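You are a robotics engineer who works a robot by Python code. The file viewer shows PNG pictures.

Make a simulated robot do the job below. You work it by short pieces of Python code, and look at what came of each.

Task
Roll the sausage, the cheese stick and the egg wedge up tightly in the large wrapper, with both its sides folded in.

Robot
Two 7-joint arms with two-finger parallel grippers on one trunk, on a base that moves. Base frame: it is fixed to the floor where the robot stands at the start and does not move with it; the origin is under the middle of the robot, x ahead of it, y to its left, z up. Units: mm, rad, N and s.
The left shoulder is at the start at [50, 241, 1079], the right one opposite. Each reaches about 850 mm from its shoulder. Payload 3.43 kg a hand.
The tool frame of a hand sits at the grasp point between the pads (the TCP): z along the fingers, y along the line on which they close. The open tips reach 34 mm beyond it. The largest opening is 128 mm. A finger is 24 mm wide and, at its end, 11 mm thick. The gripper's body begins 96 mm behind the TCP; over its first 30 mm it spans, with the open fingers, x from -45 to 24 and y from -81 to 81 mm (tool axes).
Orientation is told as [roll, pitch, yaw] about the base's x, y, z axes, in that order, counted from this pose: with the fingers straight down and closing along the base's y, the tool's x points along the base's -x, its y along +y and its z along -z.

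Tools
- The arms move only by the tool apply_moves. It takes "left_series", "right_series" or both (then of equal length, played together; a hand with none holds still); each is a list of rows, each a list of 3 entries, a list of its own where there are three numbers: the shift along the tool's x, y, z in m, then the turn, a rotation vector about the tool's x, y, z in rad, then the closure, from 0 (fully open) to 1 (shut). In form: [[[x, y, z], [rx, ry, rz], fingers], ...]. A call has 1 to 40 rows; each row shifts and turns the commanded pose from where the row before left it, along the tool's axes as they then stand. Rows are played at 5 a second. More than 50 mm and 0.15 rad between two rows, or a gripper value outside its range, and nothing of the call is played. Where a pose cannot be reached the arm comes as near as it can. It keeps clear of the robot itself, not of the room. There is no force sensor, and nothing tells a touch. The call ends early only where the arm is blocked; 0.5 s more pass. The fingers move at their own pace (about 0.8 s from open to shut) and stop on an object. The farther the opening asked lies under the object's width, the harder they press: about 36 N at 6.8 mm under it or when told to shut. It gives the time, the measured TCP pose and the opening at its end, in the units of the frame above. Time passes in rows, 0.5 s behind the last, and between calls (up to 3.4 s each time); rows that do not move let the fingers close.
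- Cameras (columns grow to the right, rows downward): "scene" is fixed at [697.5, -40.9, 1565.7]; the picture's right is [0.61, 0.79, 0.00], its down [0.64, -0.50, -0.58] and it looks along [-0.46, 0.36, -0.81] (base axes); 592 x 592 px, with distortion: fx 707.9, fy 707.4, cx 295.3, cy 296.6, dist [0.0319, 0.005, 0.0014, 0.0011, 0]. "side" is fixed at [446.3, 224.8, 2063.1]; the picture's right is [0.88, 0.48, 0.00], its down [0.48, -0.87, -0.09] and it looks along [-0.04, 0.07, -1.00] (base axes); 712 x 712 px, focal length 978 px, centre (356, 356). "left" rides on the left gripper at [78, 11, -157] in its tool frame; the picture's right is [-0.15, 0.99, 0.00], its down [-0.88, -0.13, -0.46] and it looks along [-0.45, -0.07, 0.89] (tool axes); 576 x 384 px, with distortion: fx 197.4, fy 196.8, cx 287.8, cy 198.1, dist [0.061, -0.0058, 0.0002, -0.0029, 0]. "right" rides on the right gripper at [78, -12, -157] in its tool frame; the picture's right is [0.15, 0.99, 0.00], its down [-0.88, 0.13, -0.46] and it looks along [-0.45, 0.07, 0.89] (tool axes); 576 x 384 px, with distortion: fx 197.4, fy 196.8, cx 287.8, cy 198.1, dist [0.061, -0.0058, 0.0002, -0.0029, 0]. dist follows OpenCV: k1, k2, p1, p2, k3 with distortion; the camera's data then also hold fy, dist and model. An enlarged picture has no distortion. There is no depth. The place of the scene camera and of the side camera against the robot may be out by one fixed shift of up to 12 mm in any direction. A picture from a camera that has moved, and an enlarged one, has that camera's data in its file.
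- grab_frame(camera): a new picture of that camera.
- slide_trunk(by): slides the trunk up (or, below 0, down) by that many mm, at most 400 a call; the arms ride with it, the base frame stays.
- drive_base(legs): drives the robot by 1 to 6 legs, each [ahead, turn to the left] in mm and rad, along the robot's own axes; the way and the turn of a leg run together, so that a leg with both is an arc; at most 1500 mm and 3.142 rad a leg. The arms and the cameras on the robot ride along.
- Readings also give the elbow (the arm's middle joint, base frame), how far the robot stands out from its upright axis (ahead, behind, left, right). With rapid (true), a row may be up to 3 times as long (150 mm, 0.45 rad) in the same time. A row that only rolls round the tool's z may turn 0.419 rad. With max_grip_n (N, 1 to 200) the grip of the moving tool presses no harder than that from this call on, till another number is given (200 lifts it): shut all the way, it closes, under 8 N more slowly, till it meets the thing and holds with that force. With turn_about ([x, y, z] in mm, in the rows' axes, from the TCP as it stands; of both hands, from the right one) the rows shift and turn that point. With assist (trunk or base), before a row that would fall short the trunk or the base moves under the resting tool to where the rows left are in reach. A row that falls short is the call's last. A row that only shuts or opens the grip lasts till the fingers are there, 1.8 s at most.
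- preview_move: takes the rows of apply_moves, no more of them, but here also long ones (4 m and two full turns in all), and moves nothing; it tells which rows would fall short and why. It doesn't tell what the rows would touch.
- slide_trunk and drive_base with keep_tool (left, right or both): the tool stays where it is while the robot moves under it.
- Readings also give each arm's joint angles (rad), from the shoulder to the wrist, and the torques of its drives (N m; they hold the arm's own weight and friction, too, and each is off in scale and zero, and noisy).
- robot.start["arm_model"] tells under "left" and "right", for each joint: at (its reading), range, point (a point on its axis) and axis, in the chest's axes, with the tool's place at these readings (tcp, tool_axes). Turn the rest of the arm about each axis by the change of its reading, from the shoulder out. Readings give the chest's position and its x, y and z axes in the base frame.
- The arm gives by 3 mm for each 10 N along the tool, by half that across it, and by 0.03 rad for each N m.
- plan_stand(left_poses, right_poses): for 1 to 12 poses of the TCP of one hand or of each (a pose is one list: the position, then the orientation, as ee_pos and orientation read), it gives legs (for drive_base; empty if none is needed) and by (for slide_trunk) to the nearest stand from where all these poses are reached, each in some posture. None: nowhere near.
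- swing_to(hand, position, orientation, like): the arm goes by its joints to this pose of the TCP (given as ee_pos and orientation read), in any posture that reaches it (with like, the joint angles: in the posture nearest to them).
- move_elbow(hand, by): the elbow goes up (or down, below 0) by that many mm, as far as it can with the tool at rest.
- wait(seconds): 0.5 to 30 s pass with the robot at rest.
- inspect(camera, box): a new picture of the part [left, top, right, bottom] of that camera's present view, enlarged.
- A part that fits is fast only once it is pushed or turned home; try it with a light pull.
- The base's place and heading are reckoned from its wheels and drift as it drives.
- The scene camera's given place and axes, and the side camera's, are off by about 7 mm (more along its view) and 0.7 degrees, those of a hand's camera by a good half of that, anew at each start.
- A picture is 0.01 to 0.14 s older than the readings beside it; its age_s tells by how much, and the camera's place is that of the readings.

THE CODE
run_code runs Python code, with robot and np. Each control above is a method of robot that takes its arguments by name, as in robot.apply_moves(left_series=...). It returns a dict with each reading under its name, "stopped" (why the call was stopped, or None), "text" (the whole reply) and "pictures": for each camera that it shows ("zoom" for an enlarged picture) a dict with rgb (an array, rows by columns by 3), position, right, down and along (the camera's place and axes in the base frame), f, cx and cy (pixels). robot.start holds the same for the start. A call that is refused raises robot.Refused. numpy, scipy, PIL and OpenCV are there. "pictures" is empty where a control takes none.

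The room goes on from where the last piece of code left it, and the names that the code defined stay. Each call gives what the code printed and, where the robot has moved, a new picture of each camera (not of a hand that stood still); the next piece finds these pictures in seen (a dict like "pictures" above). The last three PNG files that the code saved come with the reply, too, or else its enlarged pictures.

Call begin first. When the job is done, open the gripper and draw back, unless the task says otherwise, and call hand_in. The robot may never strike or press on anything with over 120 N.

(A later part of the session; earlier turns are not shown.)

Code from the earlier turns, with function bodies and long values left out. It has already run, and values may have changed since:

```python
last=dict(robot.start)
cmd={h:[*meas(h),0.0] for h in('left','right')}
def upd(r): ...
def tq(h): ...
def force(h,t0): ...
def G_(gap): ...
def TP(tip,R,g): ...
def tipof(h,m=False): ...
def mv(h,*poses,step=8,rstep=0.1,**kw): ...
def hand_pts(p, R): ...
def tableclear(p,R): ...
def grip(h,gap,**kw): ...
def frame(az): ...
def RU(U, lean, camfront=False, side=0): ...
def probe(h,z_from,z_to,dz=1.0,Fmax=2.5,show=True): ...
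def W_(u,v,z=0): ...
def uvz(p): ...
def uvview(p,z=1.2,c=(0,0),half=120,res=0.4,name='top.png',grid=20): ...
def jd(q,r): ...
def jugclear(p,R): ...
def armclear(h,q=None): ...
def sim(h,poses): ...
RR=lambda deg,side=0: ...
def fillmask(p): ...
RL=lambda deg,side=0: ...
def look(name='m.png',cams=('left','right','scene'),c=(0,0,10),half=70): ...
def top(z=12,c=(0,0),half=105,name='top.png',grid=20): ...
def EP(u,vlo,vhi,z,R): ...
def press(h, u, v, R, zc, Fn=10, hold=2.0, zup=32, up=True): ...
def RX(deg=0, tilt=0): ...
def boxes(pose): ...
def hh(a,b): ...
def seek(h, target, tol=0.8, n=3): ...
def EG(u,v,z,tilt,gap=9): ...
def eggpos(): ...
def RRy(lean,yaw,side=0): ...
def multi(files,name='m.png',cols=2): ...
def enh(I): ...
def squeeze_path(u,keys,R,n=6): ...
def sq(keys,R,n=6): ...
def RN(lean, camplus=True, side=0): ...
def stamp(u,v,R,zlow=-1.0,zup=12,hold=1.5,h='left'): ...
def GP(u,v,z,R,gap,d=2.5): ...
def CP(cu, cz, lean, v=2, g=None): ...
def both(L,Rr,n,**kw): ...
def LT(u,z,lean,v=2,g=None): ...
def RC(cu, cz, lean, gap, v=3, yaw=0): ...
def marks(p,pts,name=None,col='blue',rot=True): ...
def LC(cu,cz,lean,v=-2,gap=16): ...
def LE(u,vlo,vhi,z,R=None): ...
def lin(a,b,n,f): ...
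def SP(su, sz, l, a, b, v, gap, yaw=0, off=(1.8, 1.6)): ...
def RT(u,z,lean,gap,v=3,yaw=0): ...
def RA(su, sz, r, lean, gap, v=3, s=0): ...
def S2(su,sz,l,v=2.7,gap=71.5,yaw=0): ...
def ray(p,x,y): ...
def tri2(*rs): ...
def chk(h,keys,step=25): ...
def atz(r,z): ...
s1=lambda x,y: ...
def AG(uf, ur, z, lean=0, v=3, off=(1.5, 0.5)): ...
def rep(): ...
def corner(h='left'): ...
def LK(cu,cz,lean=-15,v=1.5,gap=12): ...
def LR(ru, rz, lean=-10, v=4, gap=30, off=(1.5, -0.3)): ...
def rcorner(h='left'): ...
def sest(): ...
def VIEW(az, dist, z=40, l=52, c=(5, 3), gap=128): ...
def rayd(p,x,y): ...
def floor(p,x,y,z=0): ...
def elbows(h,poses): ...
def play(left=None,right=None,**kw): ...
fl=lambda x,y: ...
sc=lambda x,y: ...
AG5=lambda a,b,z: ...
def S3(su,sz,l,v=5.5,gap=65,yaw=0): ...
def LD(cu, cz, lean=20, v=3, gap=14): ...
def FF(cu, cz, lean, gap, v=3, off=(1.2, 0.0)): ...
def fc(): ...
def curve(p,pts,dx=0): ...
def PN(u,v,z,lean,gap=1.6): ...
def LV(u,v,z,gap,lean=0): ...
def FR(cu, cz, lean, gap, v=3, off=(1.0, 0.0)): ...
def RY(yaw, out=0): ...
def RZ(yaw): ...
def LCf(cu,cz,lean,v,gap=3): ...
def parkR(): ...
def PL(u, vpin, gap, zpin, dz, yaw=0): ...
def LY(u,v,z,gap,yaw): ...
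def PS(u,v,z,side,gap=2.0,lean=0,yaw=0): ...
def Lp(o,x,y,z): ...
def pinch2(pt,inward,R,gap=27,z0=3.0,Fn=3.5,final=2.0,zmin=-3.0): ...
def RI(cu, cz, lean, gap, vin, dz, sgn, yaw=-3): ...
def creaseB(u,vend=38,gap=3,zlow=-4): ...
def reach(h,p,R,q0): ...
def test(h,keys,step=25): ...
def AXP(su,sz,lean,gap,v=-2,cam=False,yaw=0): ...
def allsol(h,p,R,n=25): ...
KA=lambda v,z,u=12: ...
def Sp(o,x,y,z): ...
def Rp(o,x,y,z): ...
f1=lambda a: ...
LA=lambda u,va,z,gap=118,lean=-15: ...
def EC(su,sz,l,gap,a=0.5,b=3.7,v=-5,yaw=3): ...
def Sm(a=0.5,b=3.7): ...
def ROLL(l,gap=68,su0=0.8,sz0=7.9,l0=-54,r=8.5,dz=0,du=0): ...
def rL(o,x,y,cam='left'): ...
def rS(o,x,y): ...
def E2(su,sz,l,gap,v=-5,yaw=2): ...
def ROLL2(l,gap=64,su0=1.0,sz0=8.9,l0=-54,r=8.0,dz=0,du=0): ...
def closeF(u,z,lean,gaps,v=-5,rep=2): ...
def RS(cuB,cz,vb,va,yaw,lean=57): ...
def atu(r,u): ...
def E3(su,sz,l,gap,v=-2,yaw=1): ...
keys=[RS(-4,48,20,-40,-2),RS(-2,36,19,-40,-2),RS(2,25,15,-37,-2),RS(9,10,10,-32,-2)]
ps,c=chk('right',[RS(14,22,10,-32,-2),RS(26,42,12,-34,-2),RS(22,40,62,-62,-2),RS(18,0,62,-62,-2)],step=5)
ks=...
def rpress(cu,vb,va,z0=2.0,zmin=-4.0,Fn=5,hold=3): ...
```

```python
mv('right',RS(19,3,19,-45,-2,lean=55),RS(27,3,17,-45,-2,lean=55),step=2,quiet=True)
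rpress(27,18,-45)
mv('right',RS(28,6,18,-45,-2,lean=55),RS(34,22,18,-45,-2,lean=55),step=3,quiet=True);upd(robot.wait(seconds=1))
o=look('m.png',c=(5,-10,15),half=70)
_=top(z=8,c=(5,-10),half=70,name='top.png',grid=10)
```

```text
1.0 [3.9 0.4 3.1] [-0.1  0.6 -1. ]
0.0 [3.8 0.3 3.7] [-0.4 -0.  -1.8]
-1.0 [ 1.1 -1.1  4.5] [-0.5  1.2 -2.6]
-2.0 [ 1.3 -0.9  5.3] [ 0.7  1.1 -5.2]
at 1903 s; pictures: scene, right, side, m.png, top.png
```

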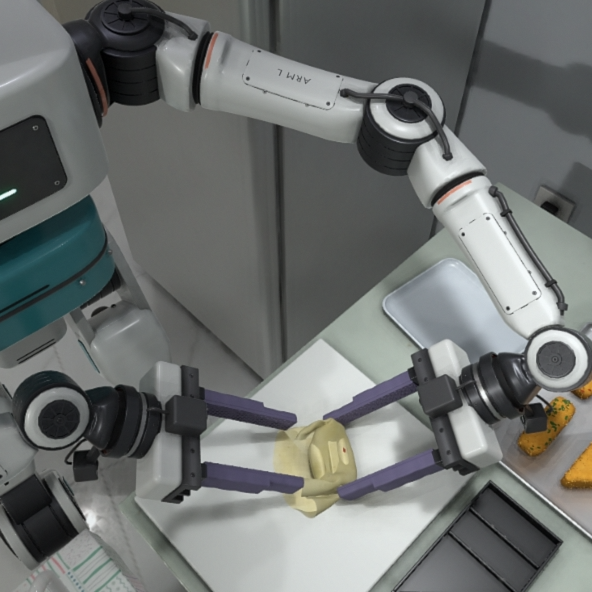

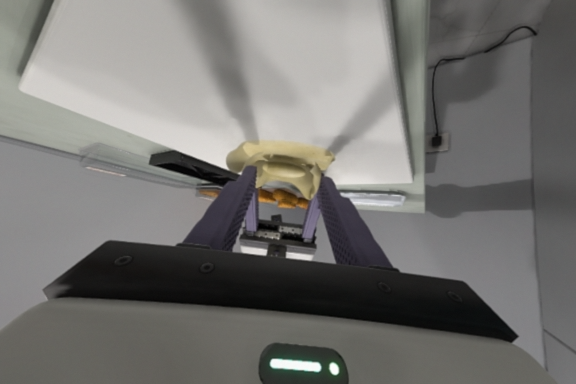

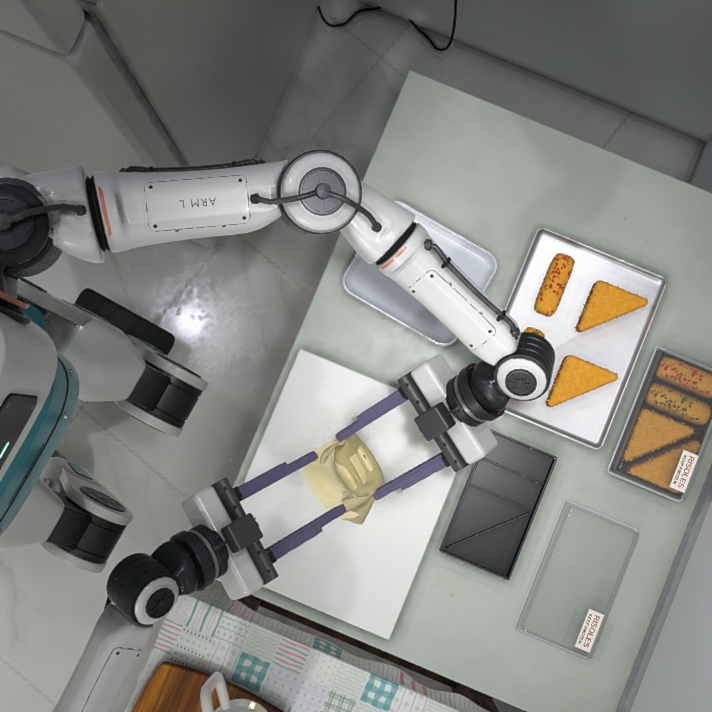

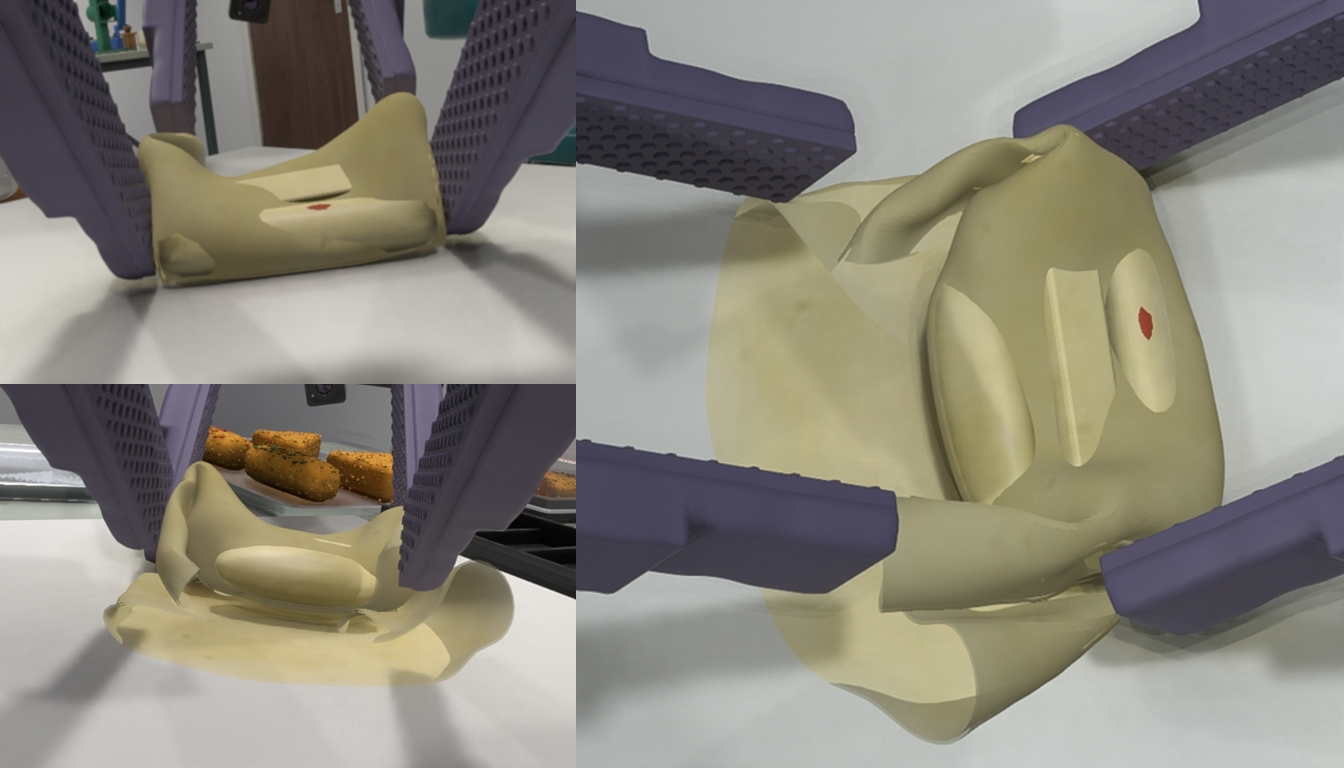

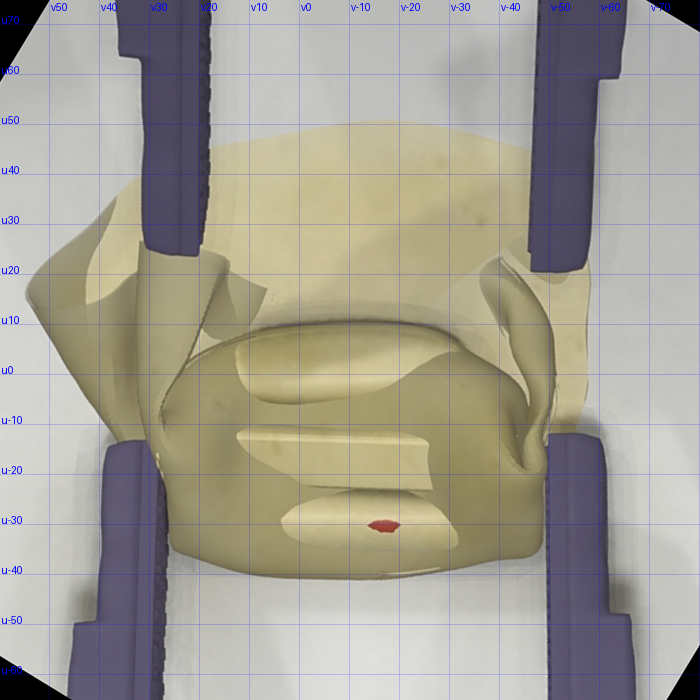

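```python
def sweepB(cu=18,vend=12,aend=-38,cuend=22):
    t=uvz(tipof('right'))
    ps,c=chk('right',[RS(max(t[0]+8,cu+14),42,20,-45,-2),RS(cu+4,40,62,-62,-2),RS(cu,0,62,-62,-2)],step=5);print(c)
    play(right=ps,quiet=True);grip('right',124)
    ks=[RS(cu,0+0.3*i,62-2.7*i,-62+0.3*i,-2) for i in range(1,11)]+[RS(cu+(cuend-cu)*i/10,3+4*min(1,i/4),35+(vend-35)*i/10,-59+(aend+59)*i/10,-2) for i in range(1,11)]
    play(right=ks+ks[-1:]*2,quiet=True)
    mv('right',RS(cuend,0,vend,aend,-2),step=2,quiet=True);print((uvz(tipof('right',True))-uvz(tipof('right'))).round(1))
sweepB(cuend=23)
p,R,g=cmd['left']
play(left=[(p+[0,0,0.3*i],R,G_(gp)) for i,gp in enumerate((76,80,85,90,96,104,112,112))],quiet=True,max_grip_n=12)
ps,c=chk('left',[PS(-45,-11,45,0,112,-50),PS(-55,10,75,0,20,-25),PS(-20,36,70,0,1,-12)],step=12);print(c);play(left=ps,quiet=True)
o=look('m.png',c=(0,5,18),half=65)
```

```text
(34, 15, 47, 17)
right gap 124.2
[ 0.7 -1.3  2.5]
(310, 35, 228, 42)
at 1928 s; pictures: scene, right, left, side, m.png
```

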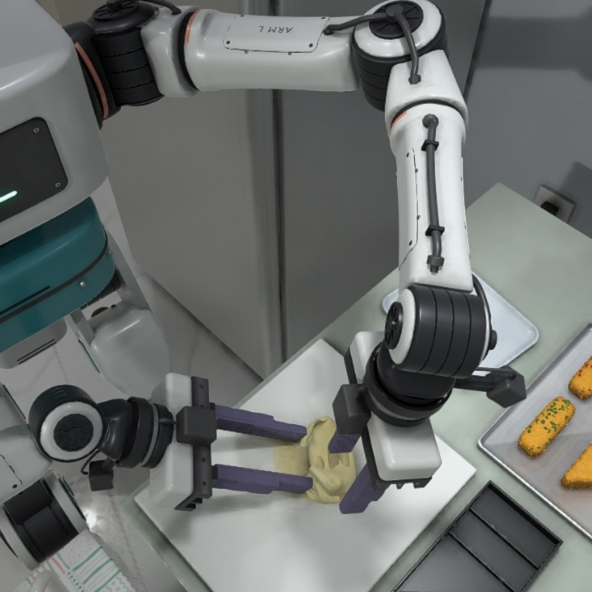

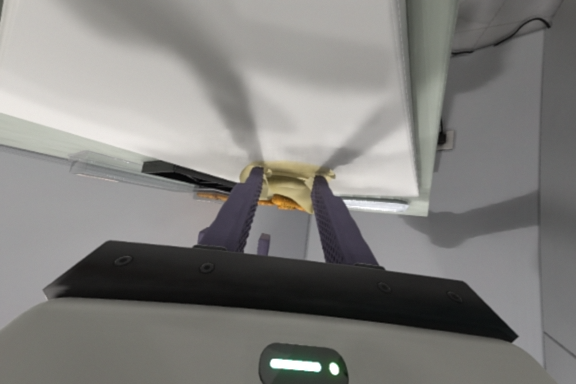

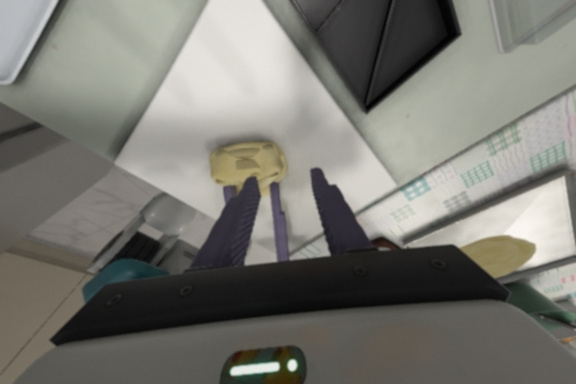

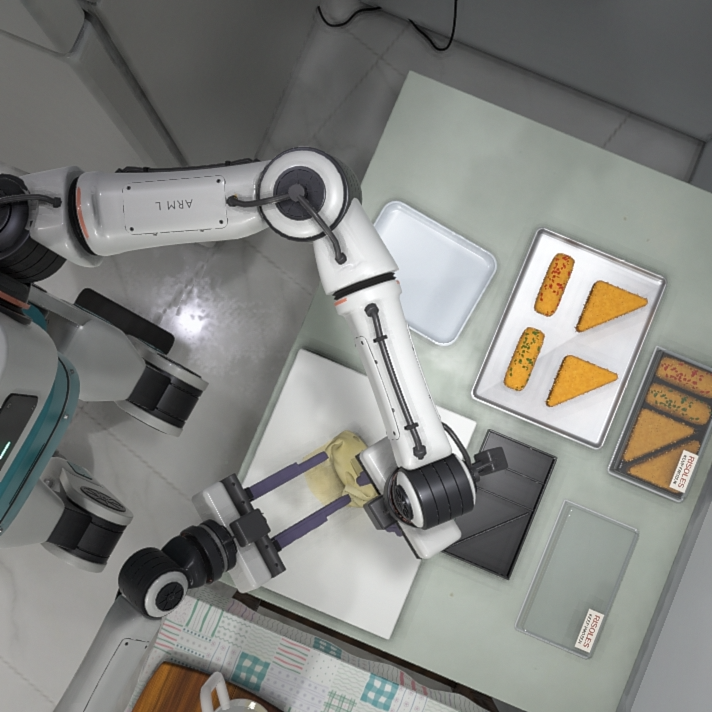

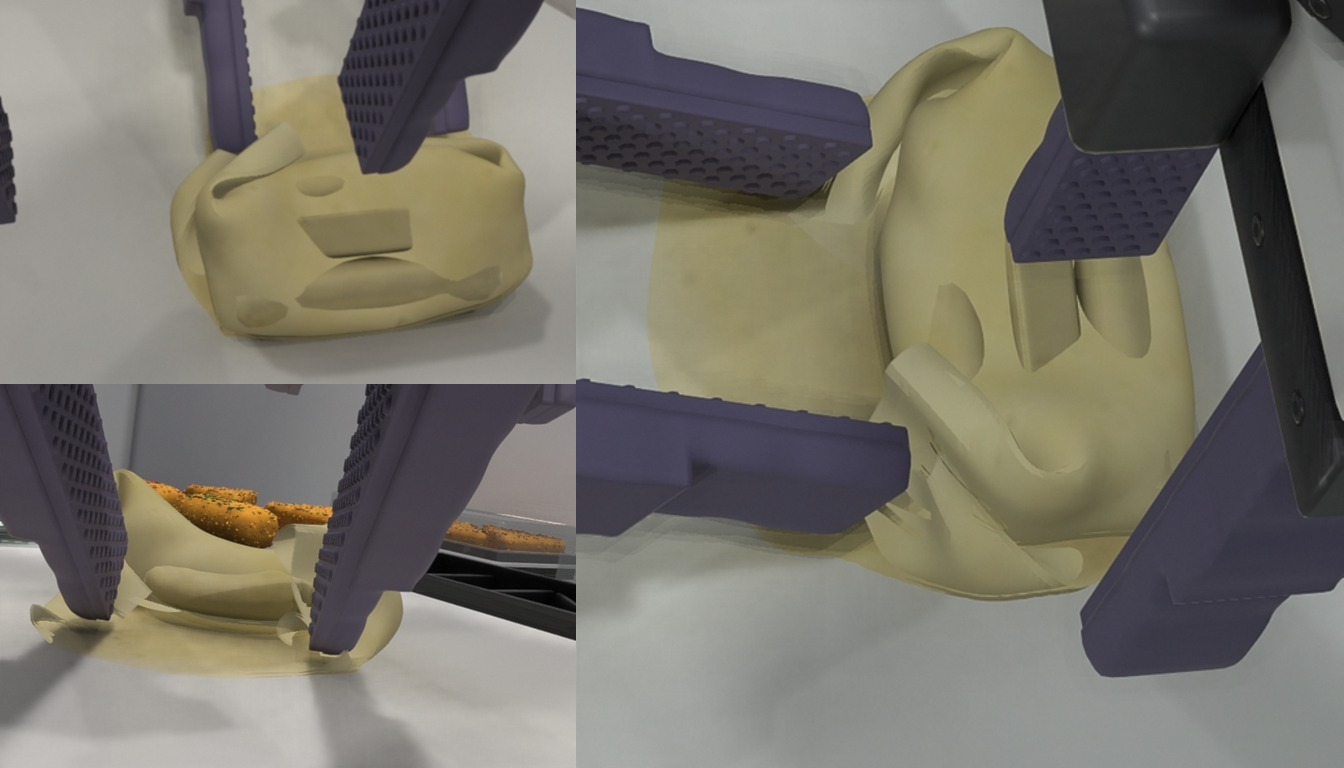

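```python
grip('left',1,max_grip_n=200)
mv('right',RS(23,3.5,12,-38,-2),step=2,quiet=True)
ks=[RS(23,3.5,12-2*i,-38+1*i,-2) for i in range(1,5)];play(right=ks+ks[-1:]*2,quiet=True)
mv('right',RS(23,0.5,4,-34,-2),step=2,quiet=True)
for l in(0,-4,-8): print(l,[round(hh(PS(20,33,z,0,1,l),tuple(cmd['right']))) for z in(50,30,15,3)])
o=look('m.png',c=(5,5,15),half=60)
```

```text
left gap 0.0
0 [0, 0, 0, 0]
-4 [5, 0, 0, 0]
-8 [13, 0, 0, 0]
at 1935 s; pictures: scene, right, left, side, m.png
```

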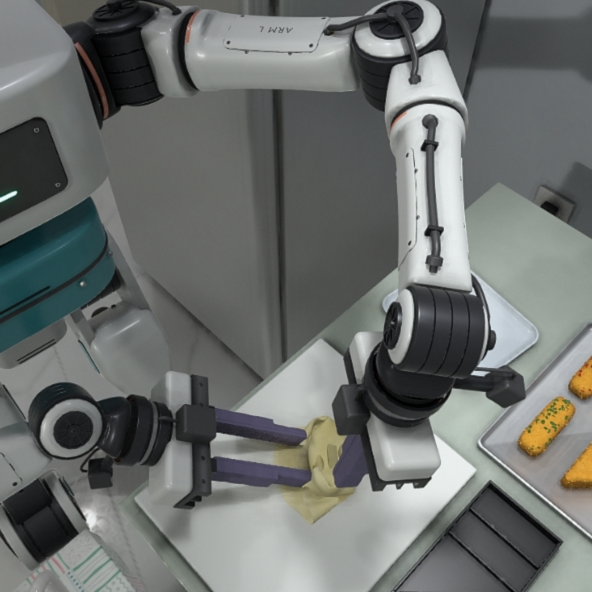

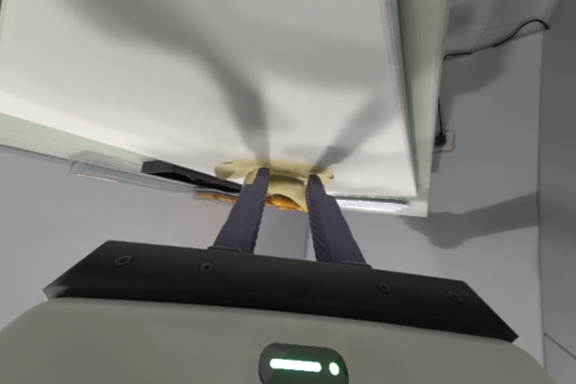

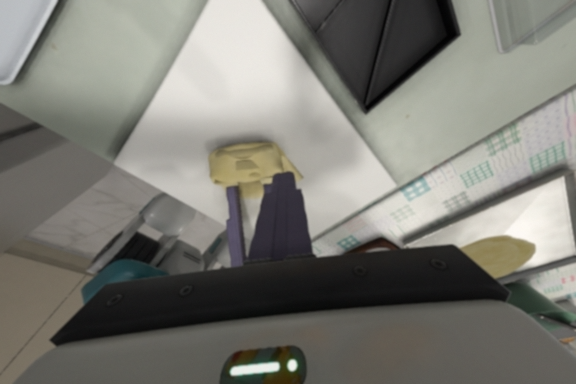

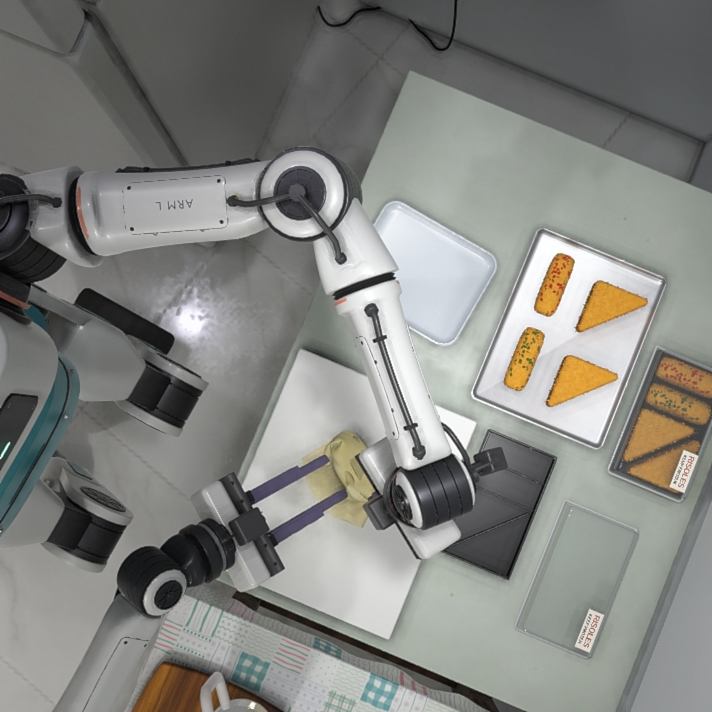

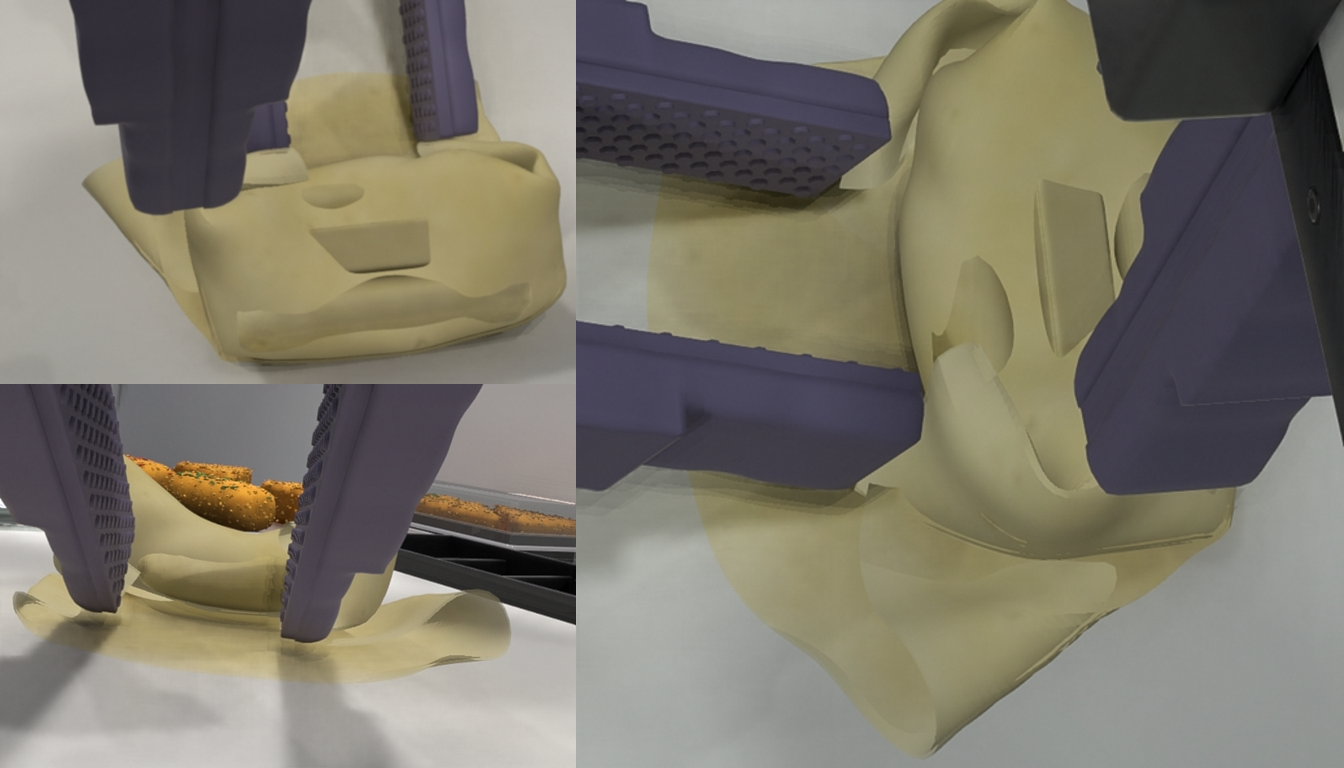

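```python
mv('left',PS(-40,36,70,0,1,-16),step=10,quiet=True)
mv('right',RS(26,10,4,-34,-2),RS(36,30,8,-38,-2),step=4,quiet=True)
sweepB(cu=19,vend=13,aend=-39,cuend=27)
for l in(-4,-8,-12): print(l,[round(hh(PS(-3,39,z,0,1,l),tuple(cmd['right']))) for z in(50,30,15,3)])
o=look('m.png',c=(5,5,15),half=60)
_=top(z=8,c=(5,-10),half=70,name='top.png',grid=10)
```

```text
(34, 43, 47, 17)
right gap 123.8
[-0.1 -2.6  4.1]
-4 [20, 4, 2, 2]
-8 [30, 13, 7, 8]
-12 [30, 14, 7, 9]
at 1950 s; pictures: scene, right, left, side, m.png, top.png
```

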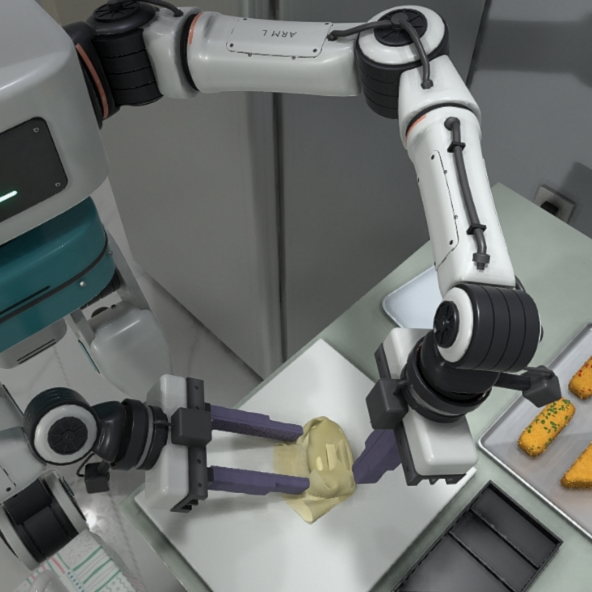

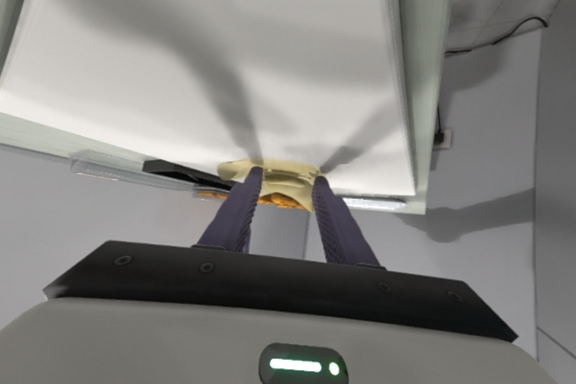

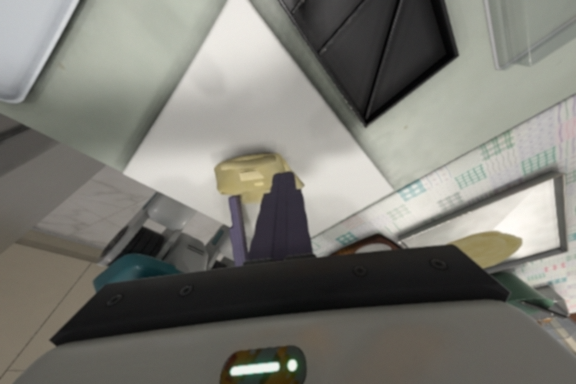

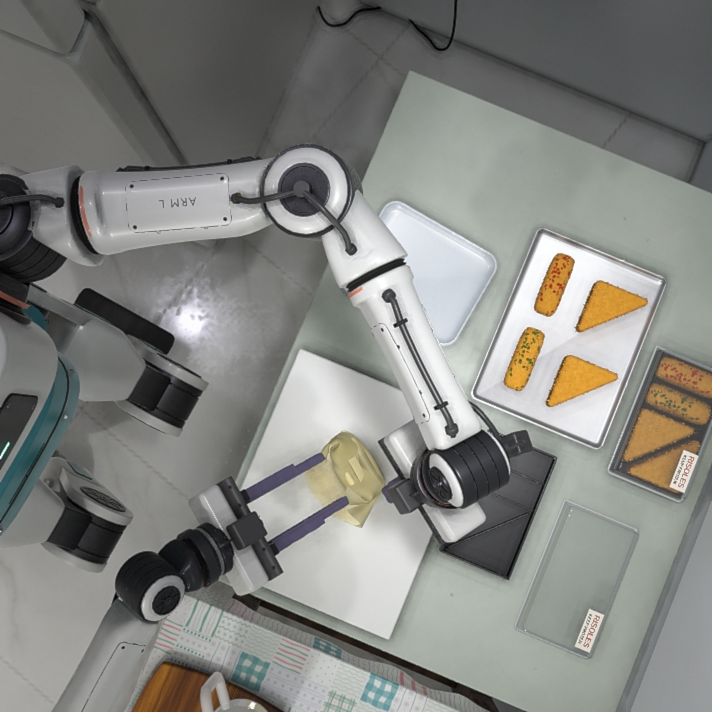

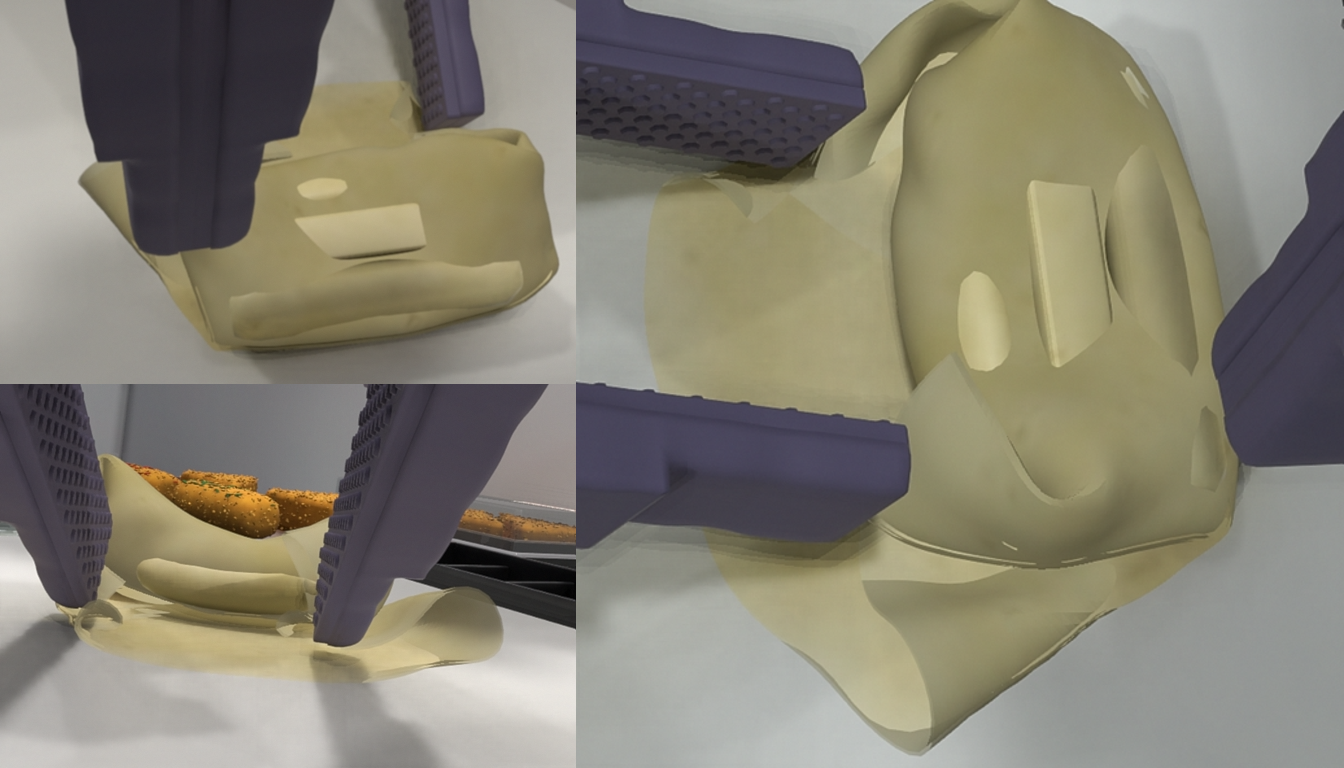

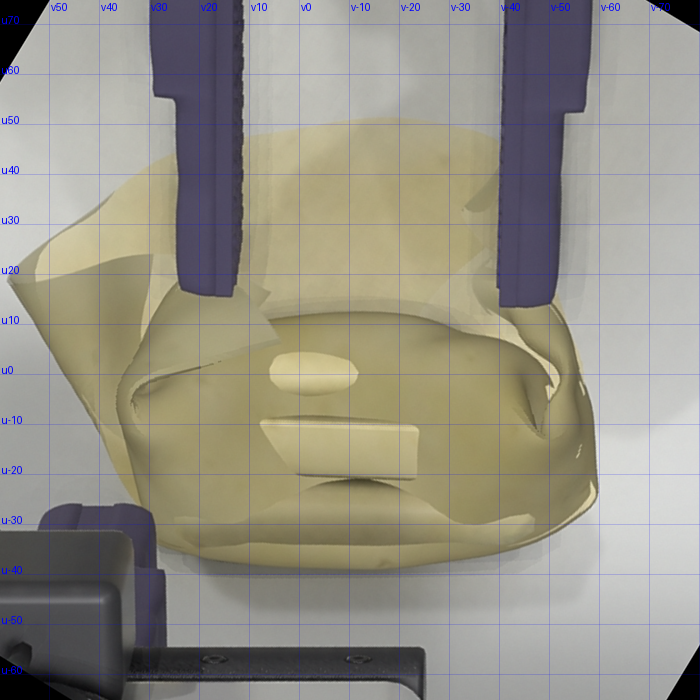

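```python
pin=RC(42,-1.5,56,12,v=-30,yaw=-12)
print(jugclear(*pin[:2]),tableclear(*pin[:2]))
for l in(0,-3,-6): print(l,[round(hh(PS(u,v,3,0,1,l),pin)) for u,v in((20,72),(20,49),(20,27),(30,27),(0,36))])
ps,c=chk('right',[RS(29,10,13,-39,-2),RS(44,28,8,-42,-5),RC(44,22,56,12,v=-30,yaw=-12),RC(42,4,56,12,v=-30,yaw=-12)],step=5);print(c)
play(right=ps,quiet=True);t0=tq('right')
for z in(1,-0.5,-1.5,-2.5):
    mv('right',RC(42,z,56,12,v=-30,yaw=-12),step=2,quiet=True);F=force('right',t0);print(z,(uvz(tipof('right',True))-uvz(tipof('right'))).round(1),F.round(1))
    if F[2]<-2.5: break
_=top(z=8,c=(5,-5),half=70,name='top.png',grid=10)
```

```text
88.02275359550089 18.950793194471885
0 [29, 24, 18, 14, 27]
-3 [37, 32, 18, 18, 28]
-6 [44, 40, 18, 18, 31]
(47, 62, 58, 20)
1 [0.9 2.  2.1] [-1.1 -2.8  0.9]
-0.5 [ 2.2 -0.3  2.5] [ 0.8  0.5 -0.9]
-1.5 [1.7 1.3 3.6] [ 1.6 -0.  -3.9]
at 1956 s; pictures: scene, right, side, top.png
```

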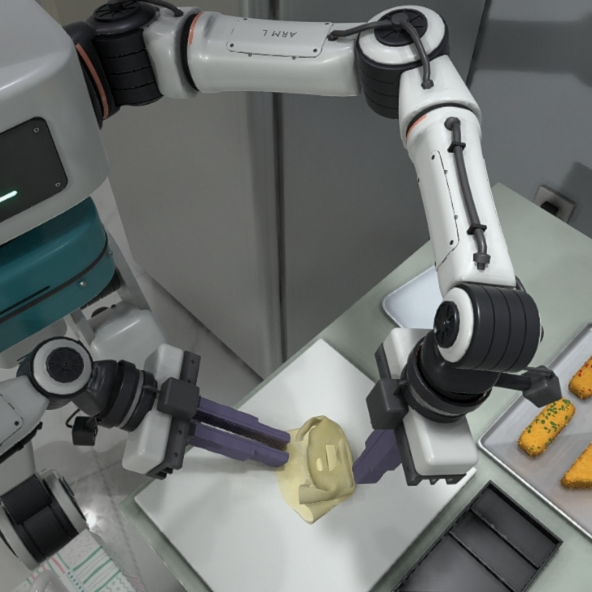

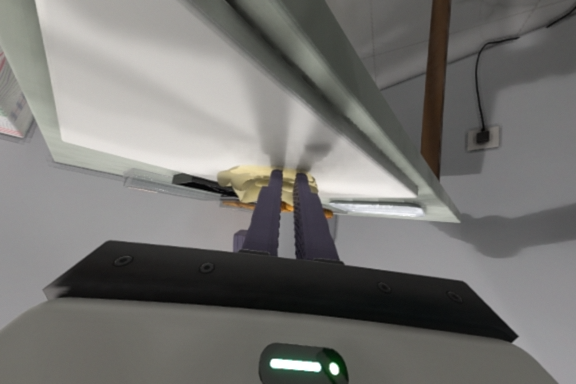

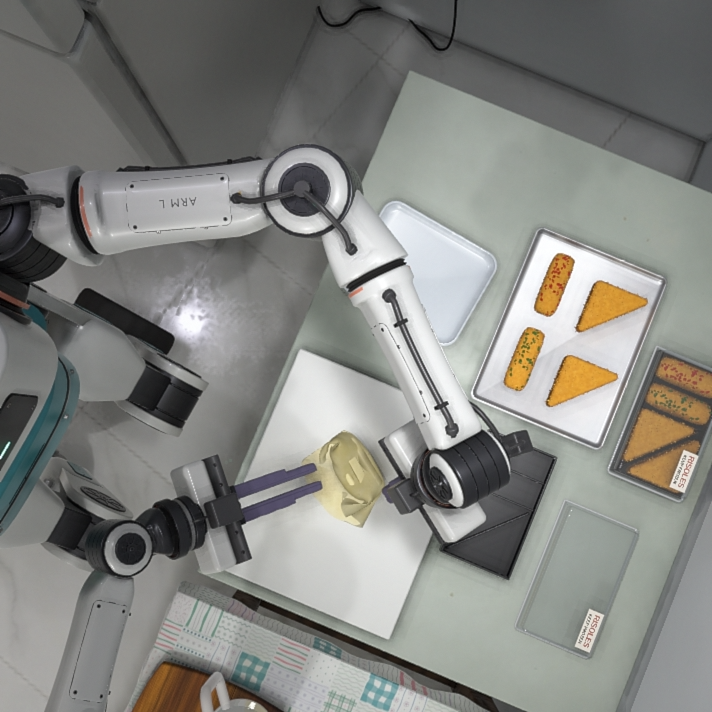

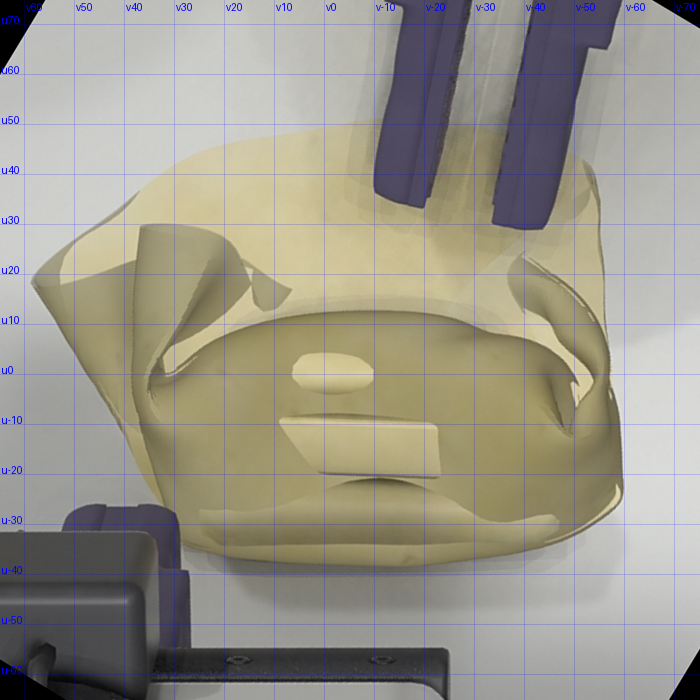

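```python
import inspect as _i
o=look('m.png',c=(0,0,12),half=75)
top(12,(5,-5),80,'top.png',10)
print(uvz(tipof('left',True)),uvz(tipof('right',True)),last['left_finger_gap'],last['right_finger_gap'])
```

```text
[-38.16530513  35.66329825  72.65000916] [ 37.0170189  -28.73495384  12.03690477] 0.0 11.9
at 1956 s; pictures: m.png, top.png
```

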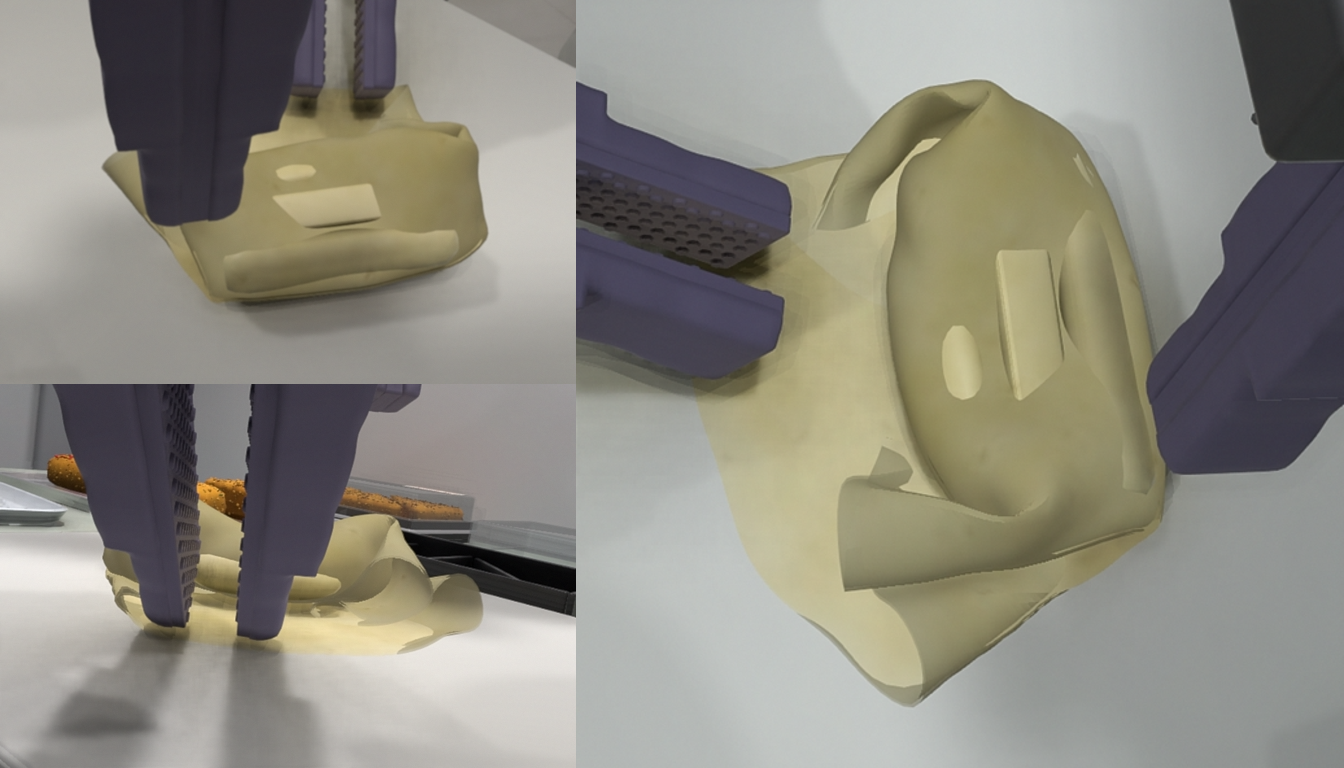

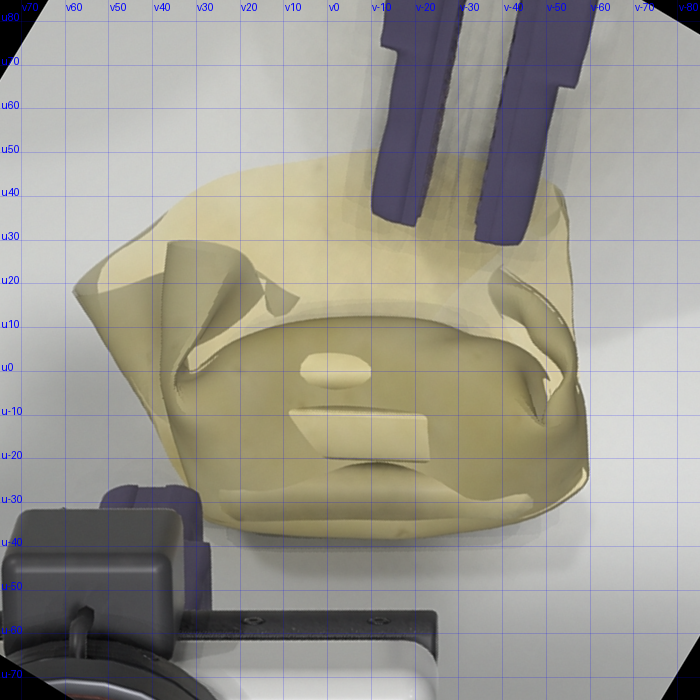

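```python
ps,c=chk('left',[PS(-10,70,65,0,1,-8),PS(20,76,40,0,1,-2),PS(20,74,1.0,0,1,-2)],step=8);print(c)
assert c[1]>10
play(left=ps,quiet=True)
print(uvz(tipof('left',True)))
t0=tq('left')
mv('left',PS(20,60,1.0,0,1,-2),PS(20,50,3,0,1,-2),step=2.5,quiet=True)
print(uvz(tipof('left',True)),force('left',t0))
o=look('m.png',c=(10,20,12),half=65)
```

```text
(199, 34, 137, 125)
[20.80437038 74.20343589  2.8107774 ]
[19.75203045 51.49374761  4.11064144] [ 0.03186666 -1.26944929 -0.74216547]
at 1962 s; pictures: scene, left, side, m.png
```

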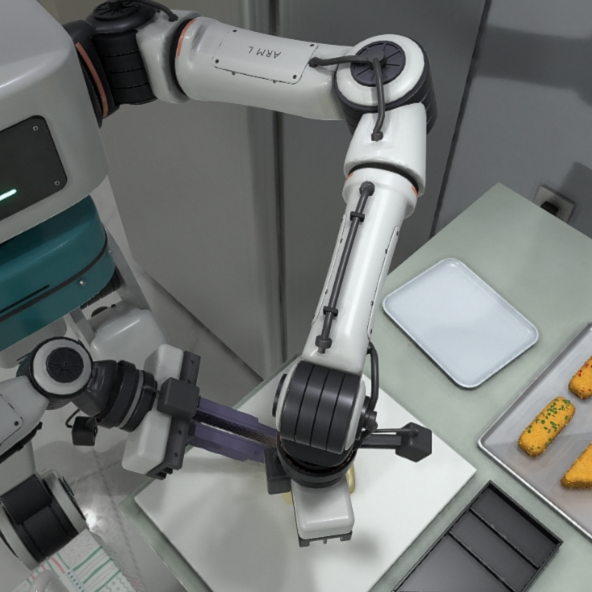

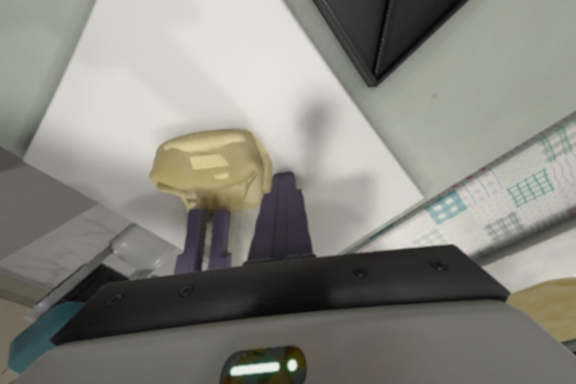

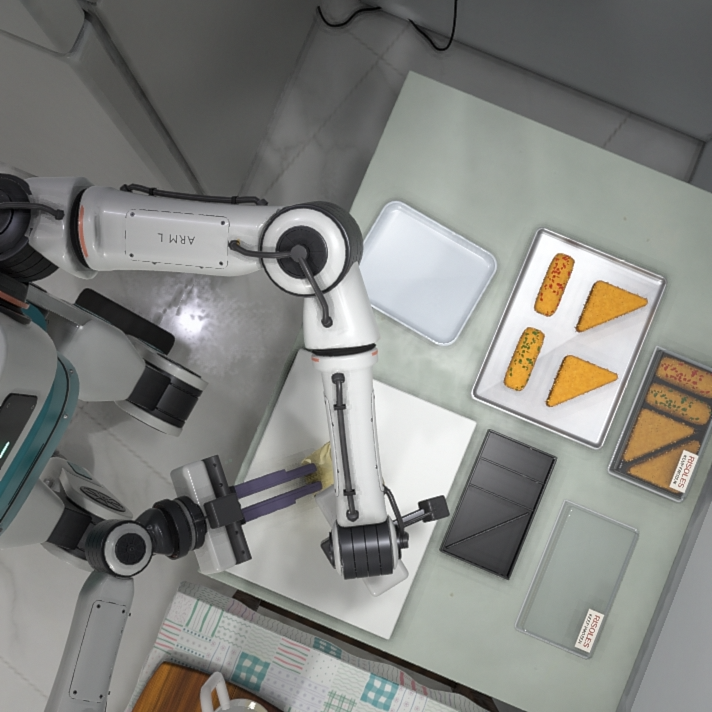

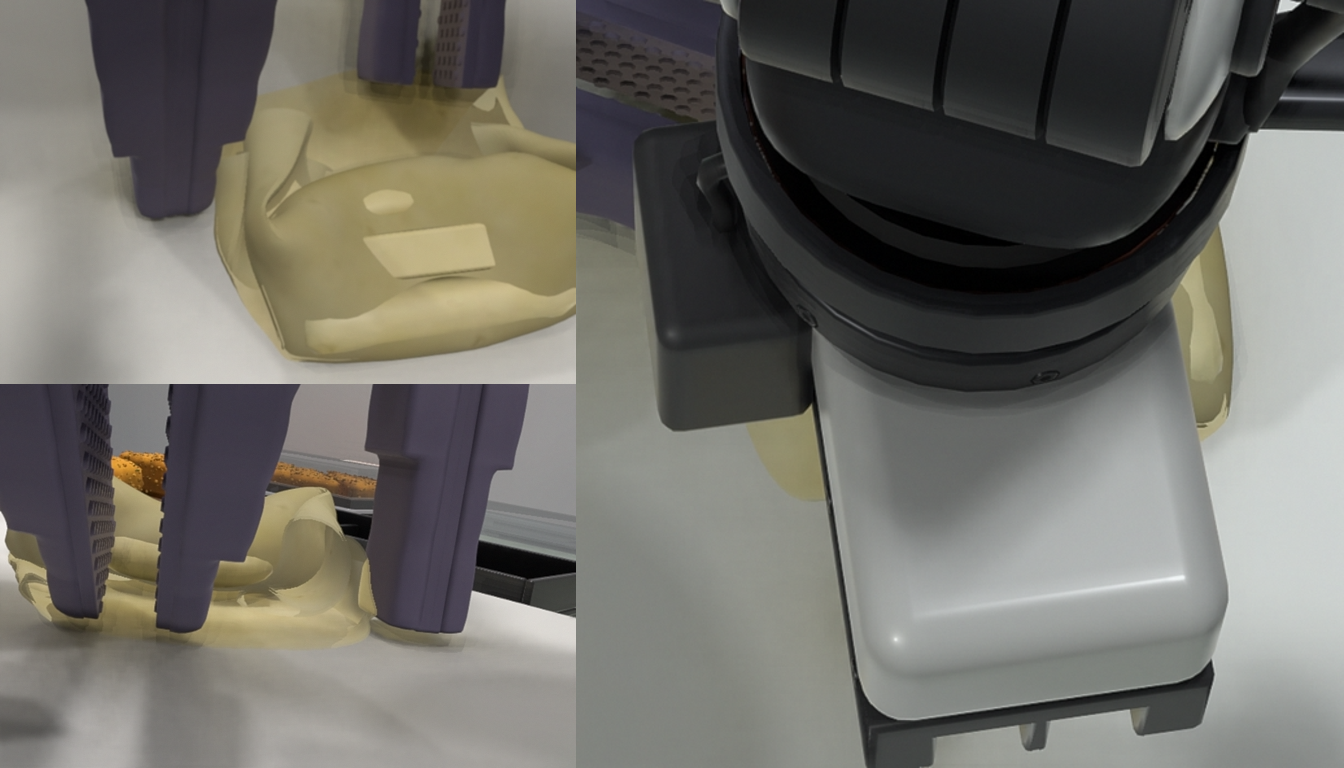

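```python
ps,c=chk('left',[PS(21,46,7,0,1,-2),PS(22,36,9,0,1,-2),PS(23,27,9,0,1,-2)],step=2.5);print(c)
t0=tq('left')
play(left=ps,quiet=True)
print(uvz(tipof('left',True)),force('left',t0))
o=look('m.png',cams=('left','right'),c=(10,20,12),half=65)
```

```text
(211, 18, 143, 128)
[25.0130577  28.7813811  10.31064144] [-0.03051866 -0.18047894 -1.36394479]
at 1965 s; pictures: scene, left, side, m.png
```

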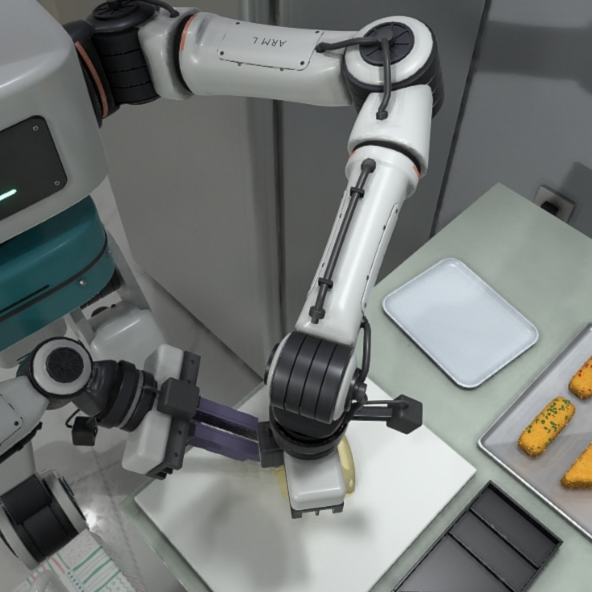

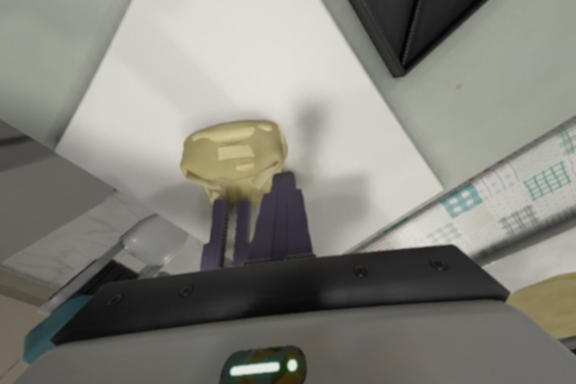

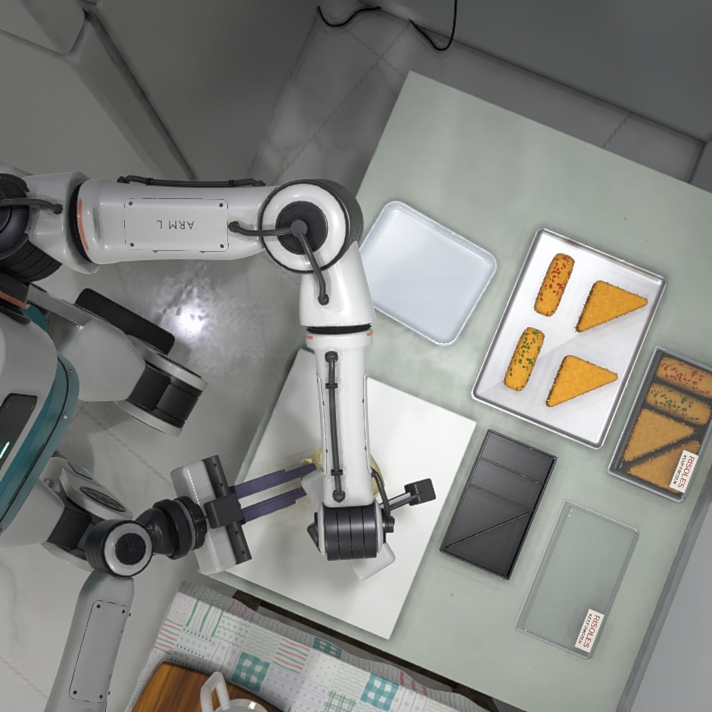

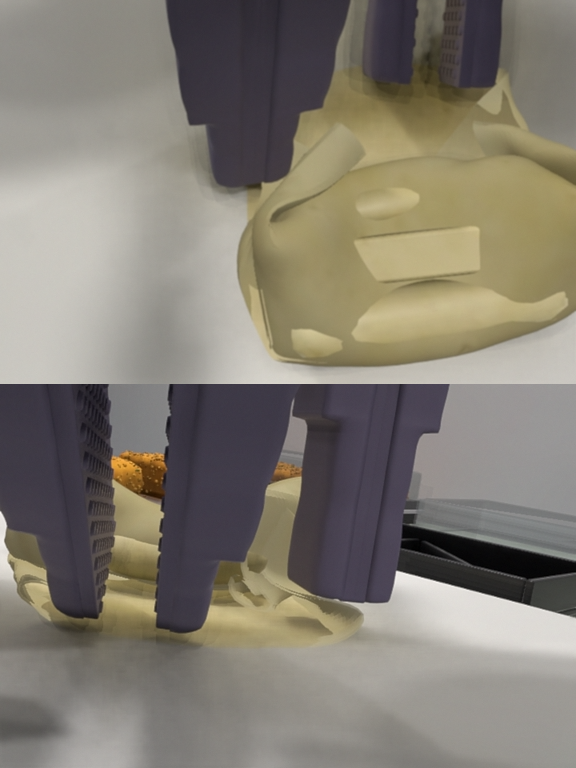

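```python
t0=tq('left')
mv('left',PS(22,28,3,0,1,-1),PS(22,28,-1.5,0,1,-1),step=2,quiet=True)
print(uvz(tipof('left',True)),force('left',t0))
mv('left',PS(22,28,-3.5,0,1,-1),step=1,quiet=True)
print(uvz(tipof('left',True)),force('left',t0))
upd(robot.wait(seconds=4))
print(uvz(tipof('left',True)),force('left',t0))
o=look('m.png',cams=('left','right'),c=(10,20,12),half=55)
```

```text
[22.40560641 30.52902633  3.20108799] [ 2.68374999 -0.12447189 -7.34535386]
[22.35560641 30.61562887  3.10108799] [ 3.41758338 -0.70206333 -9.75247314]
[22.15349606 30.82194347  3.100442  ] [ 2.03932836  0.41667616 -8.19147025]
at 1971 s; pictures: scene, left, side, m.png
```

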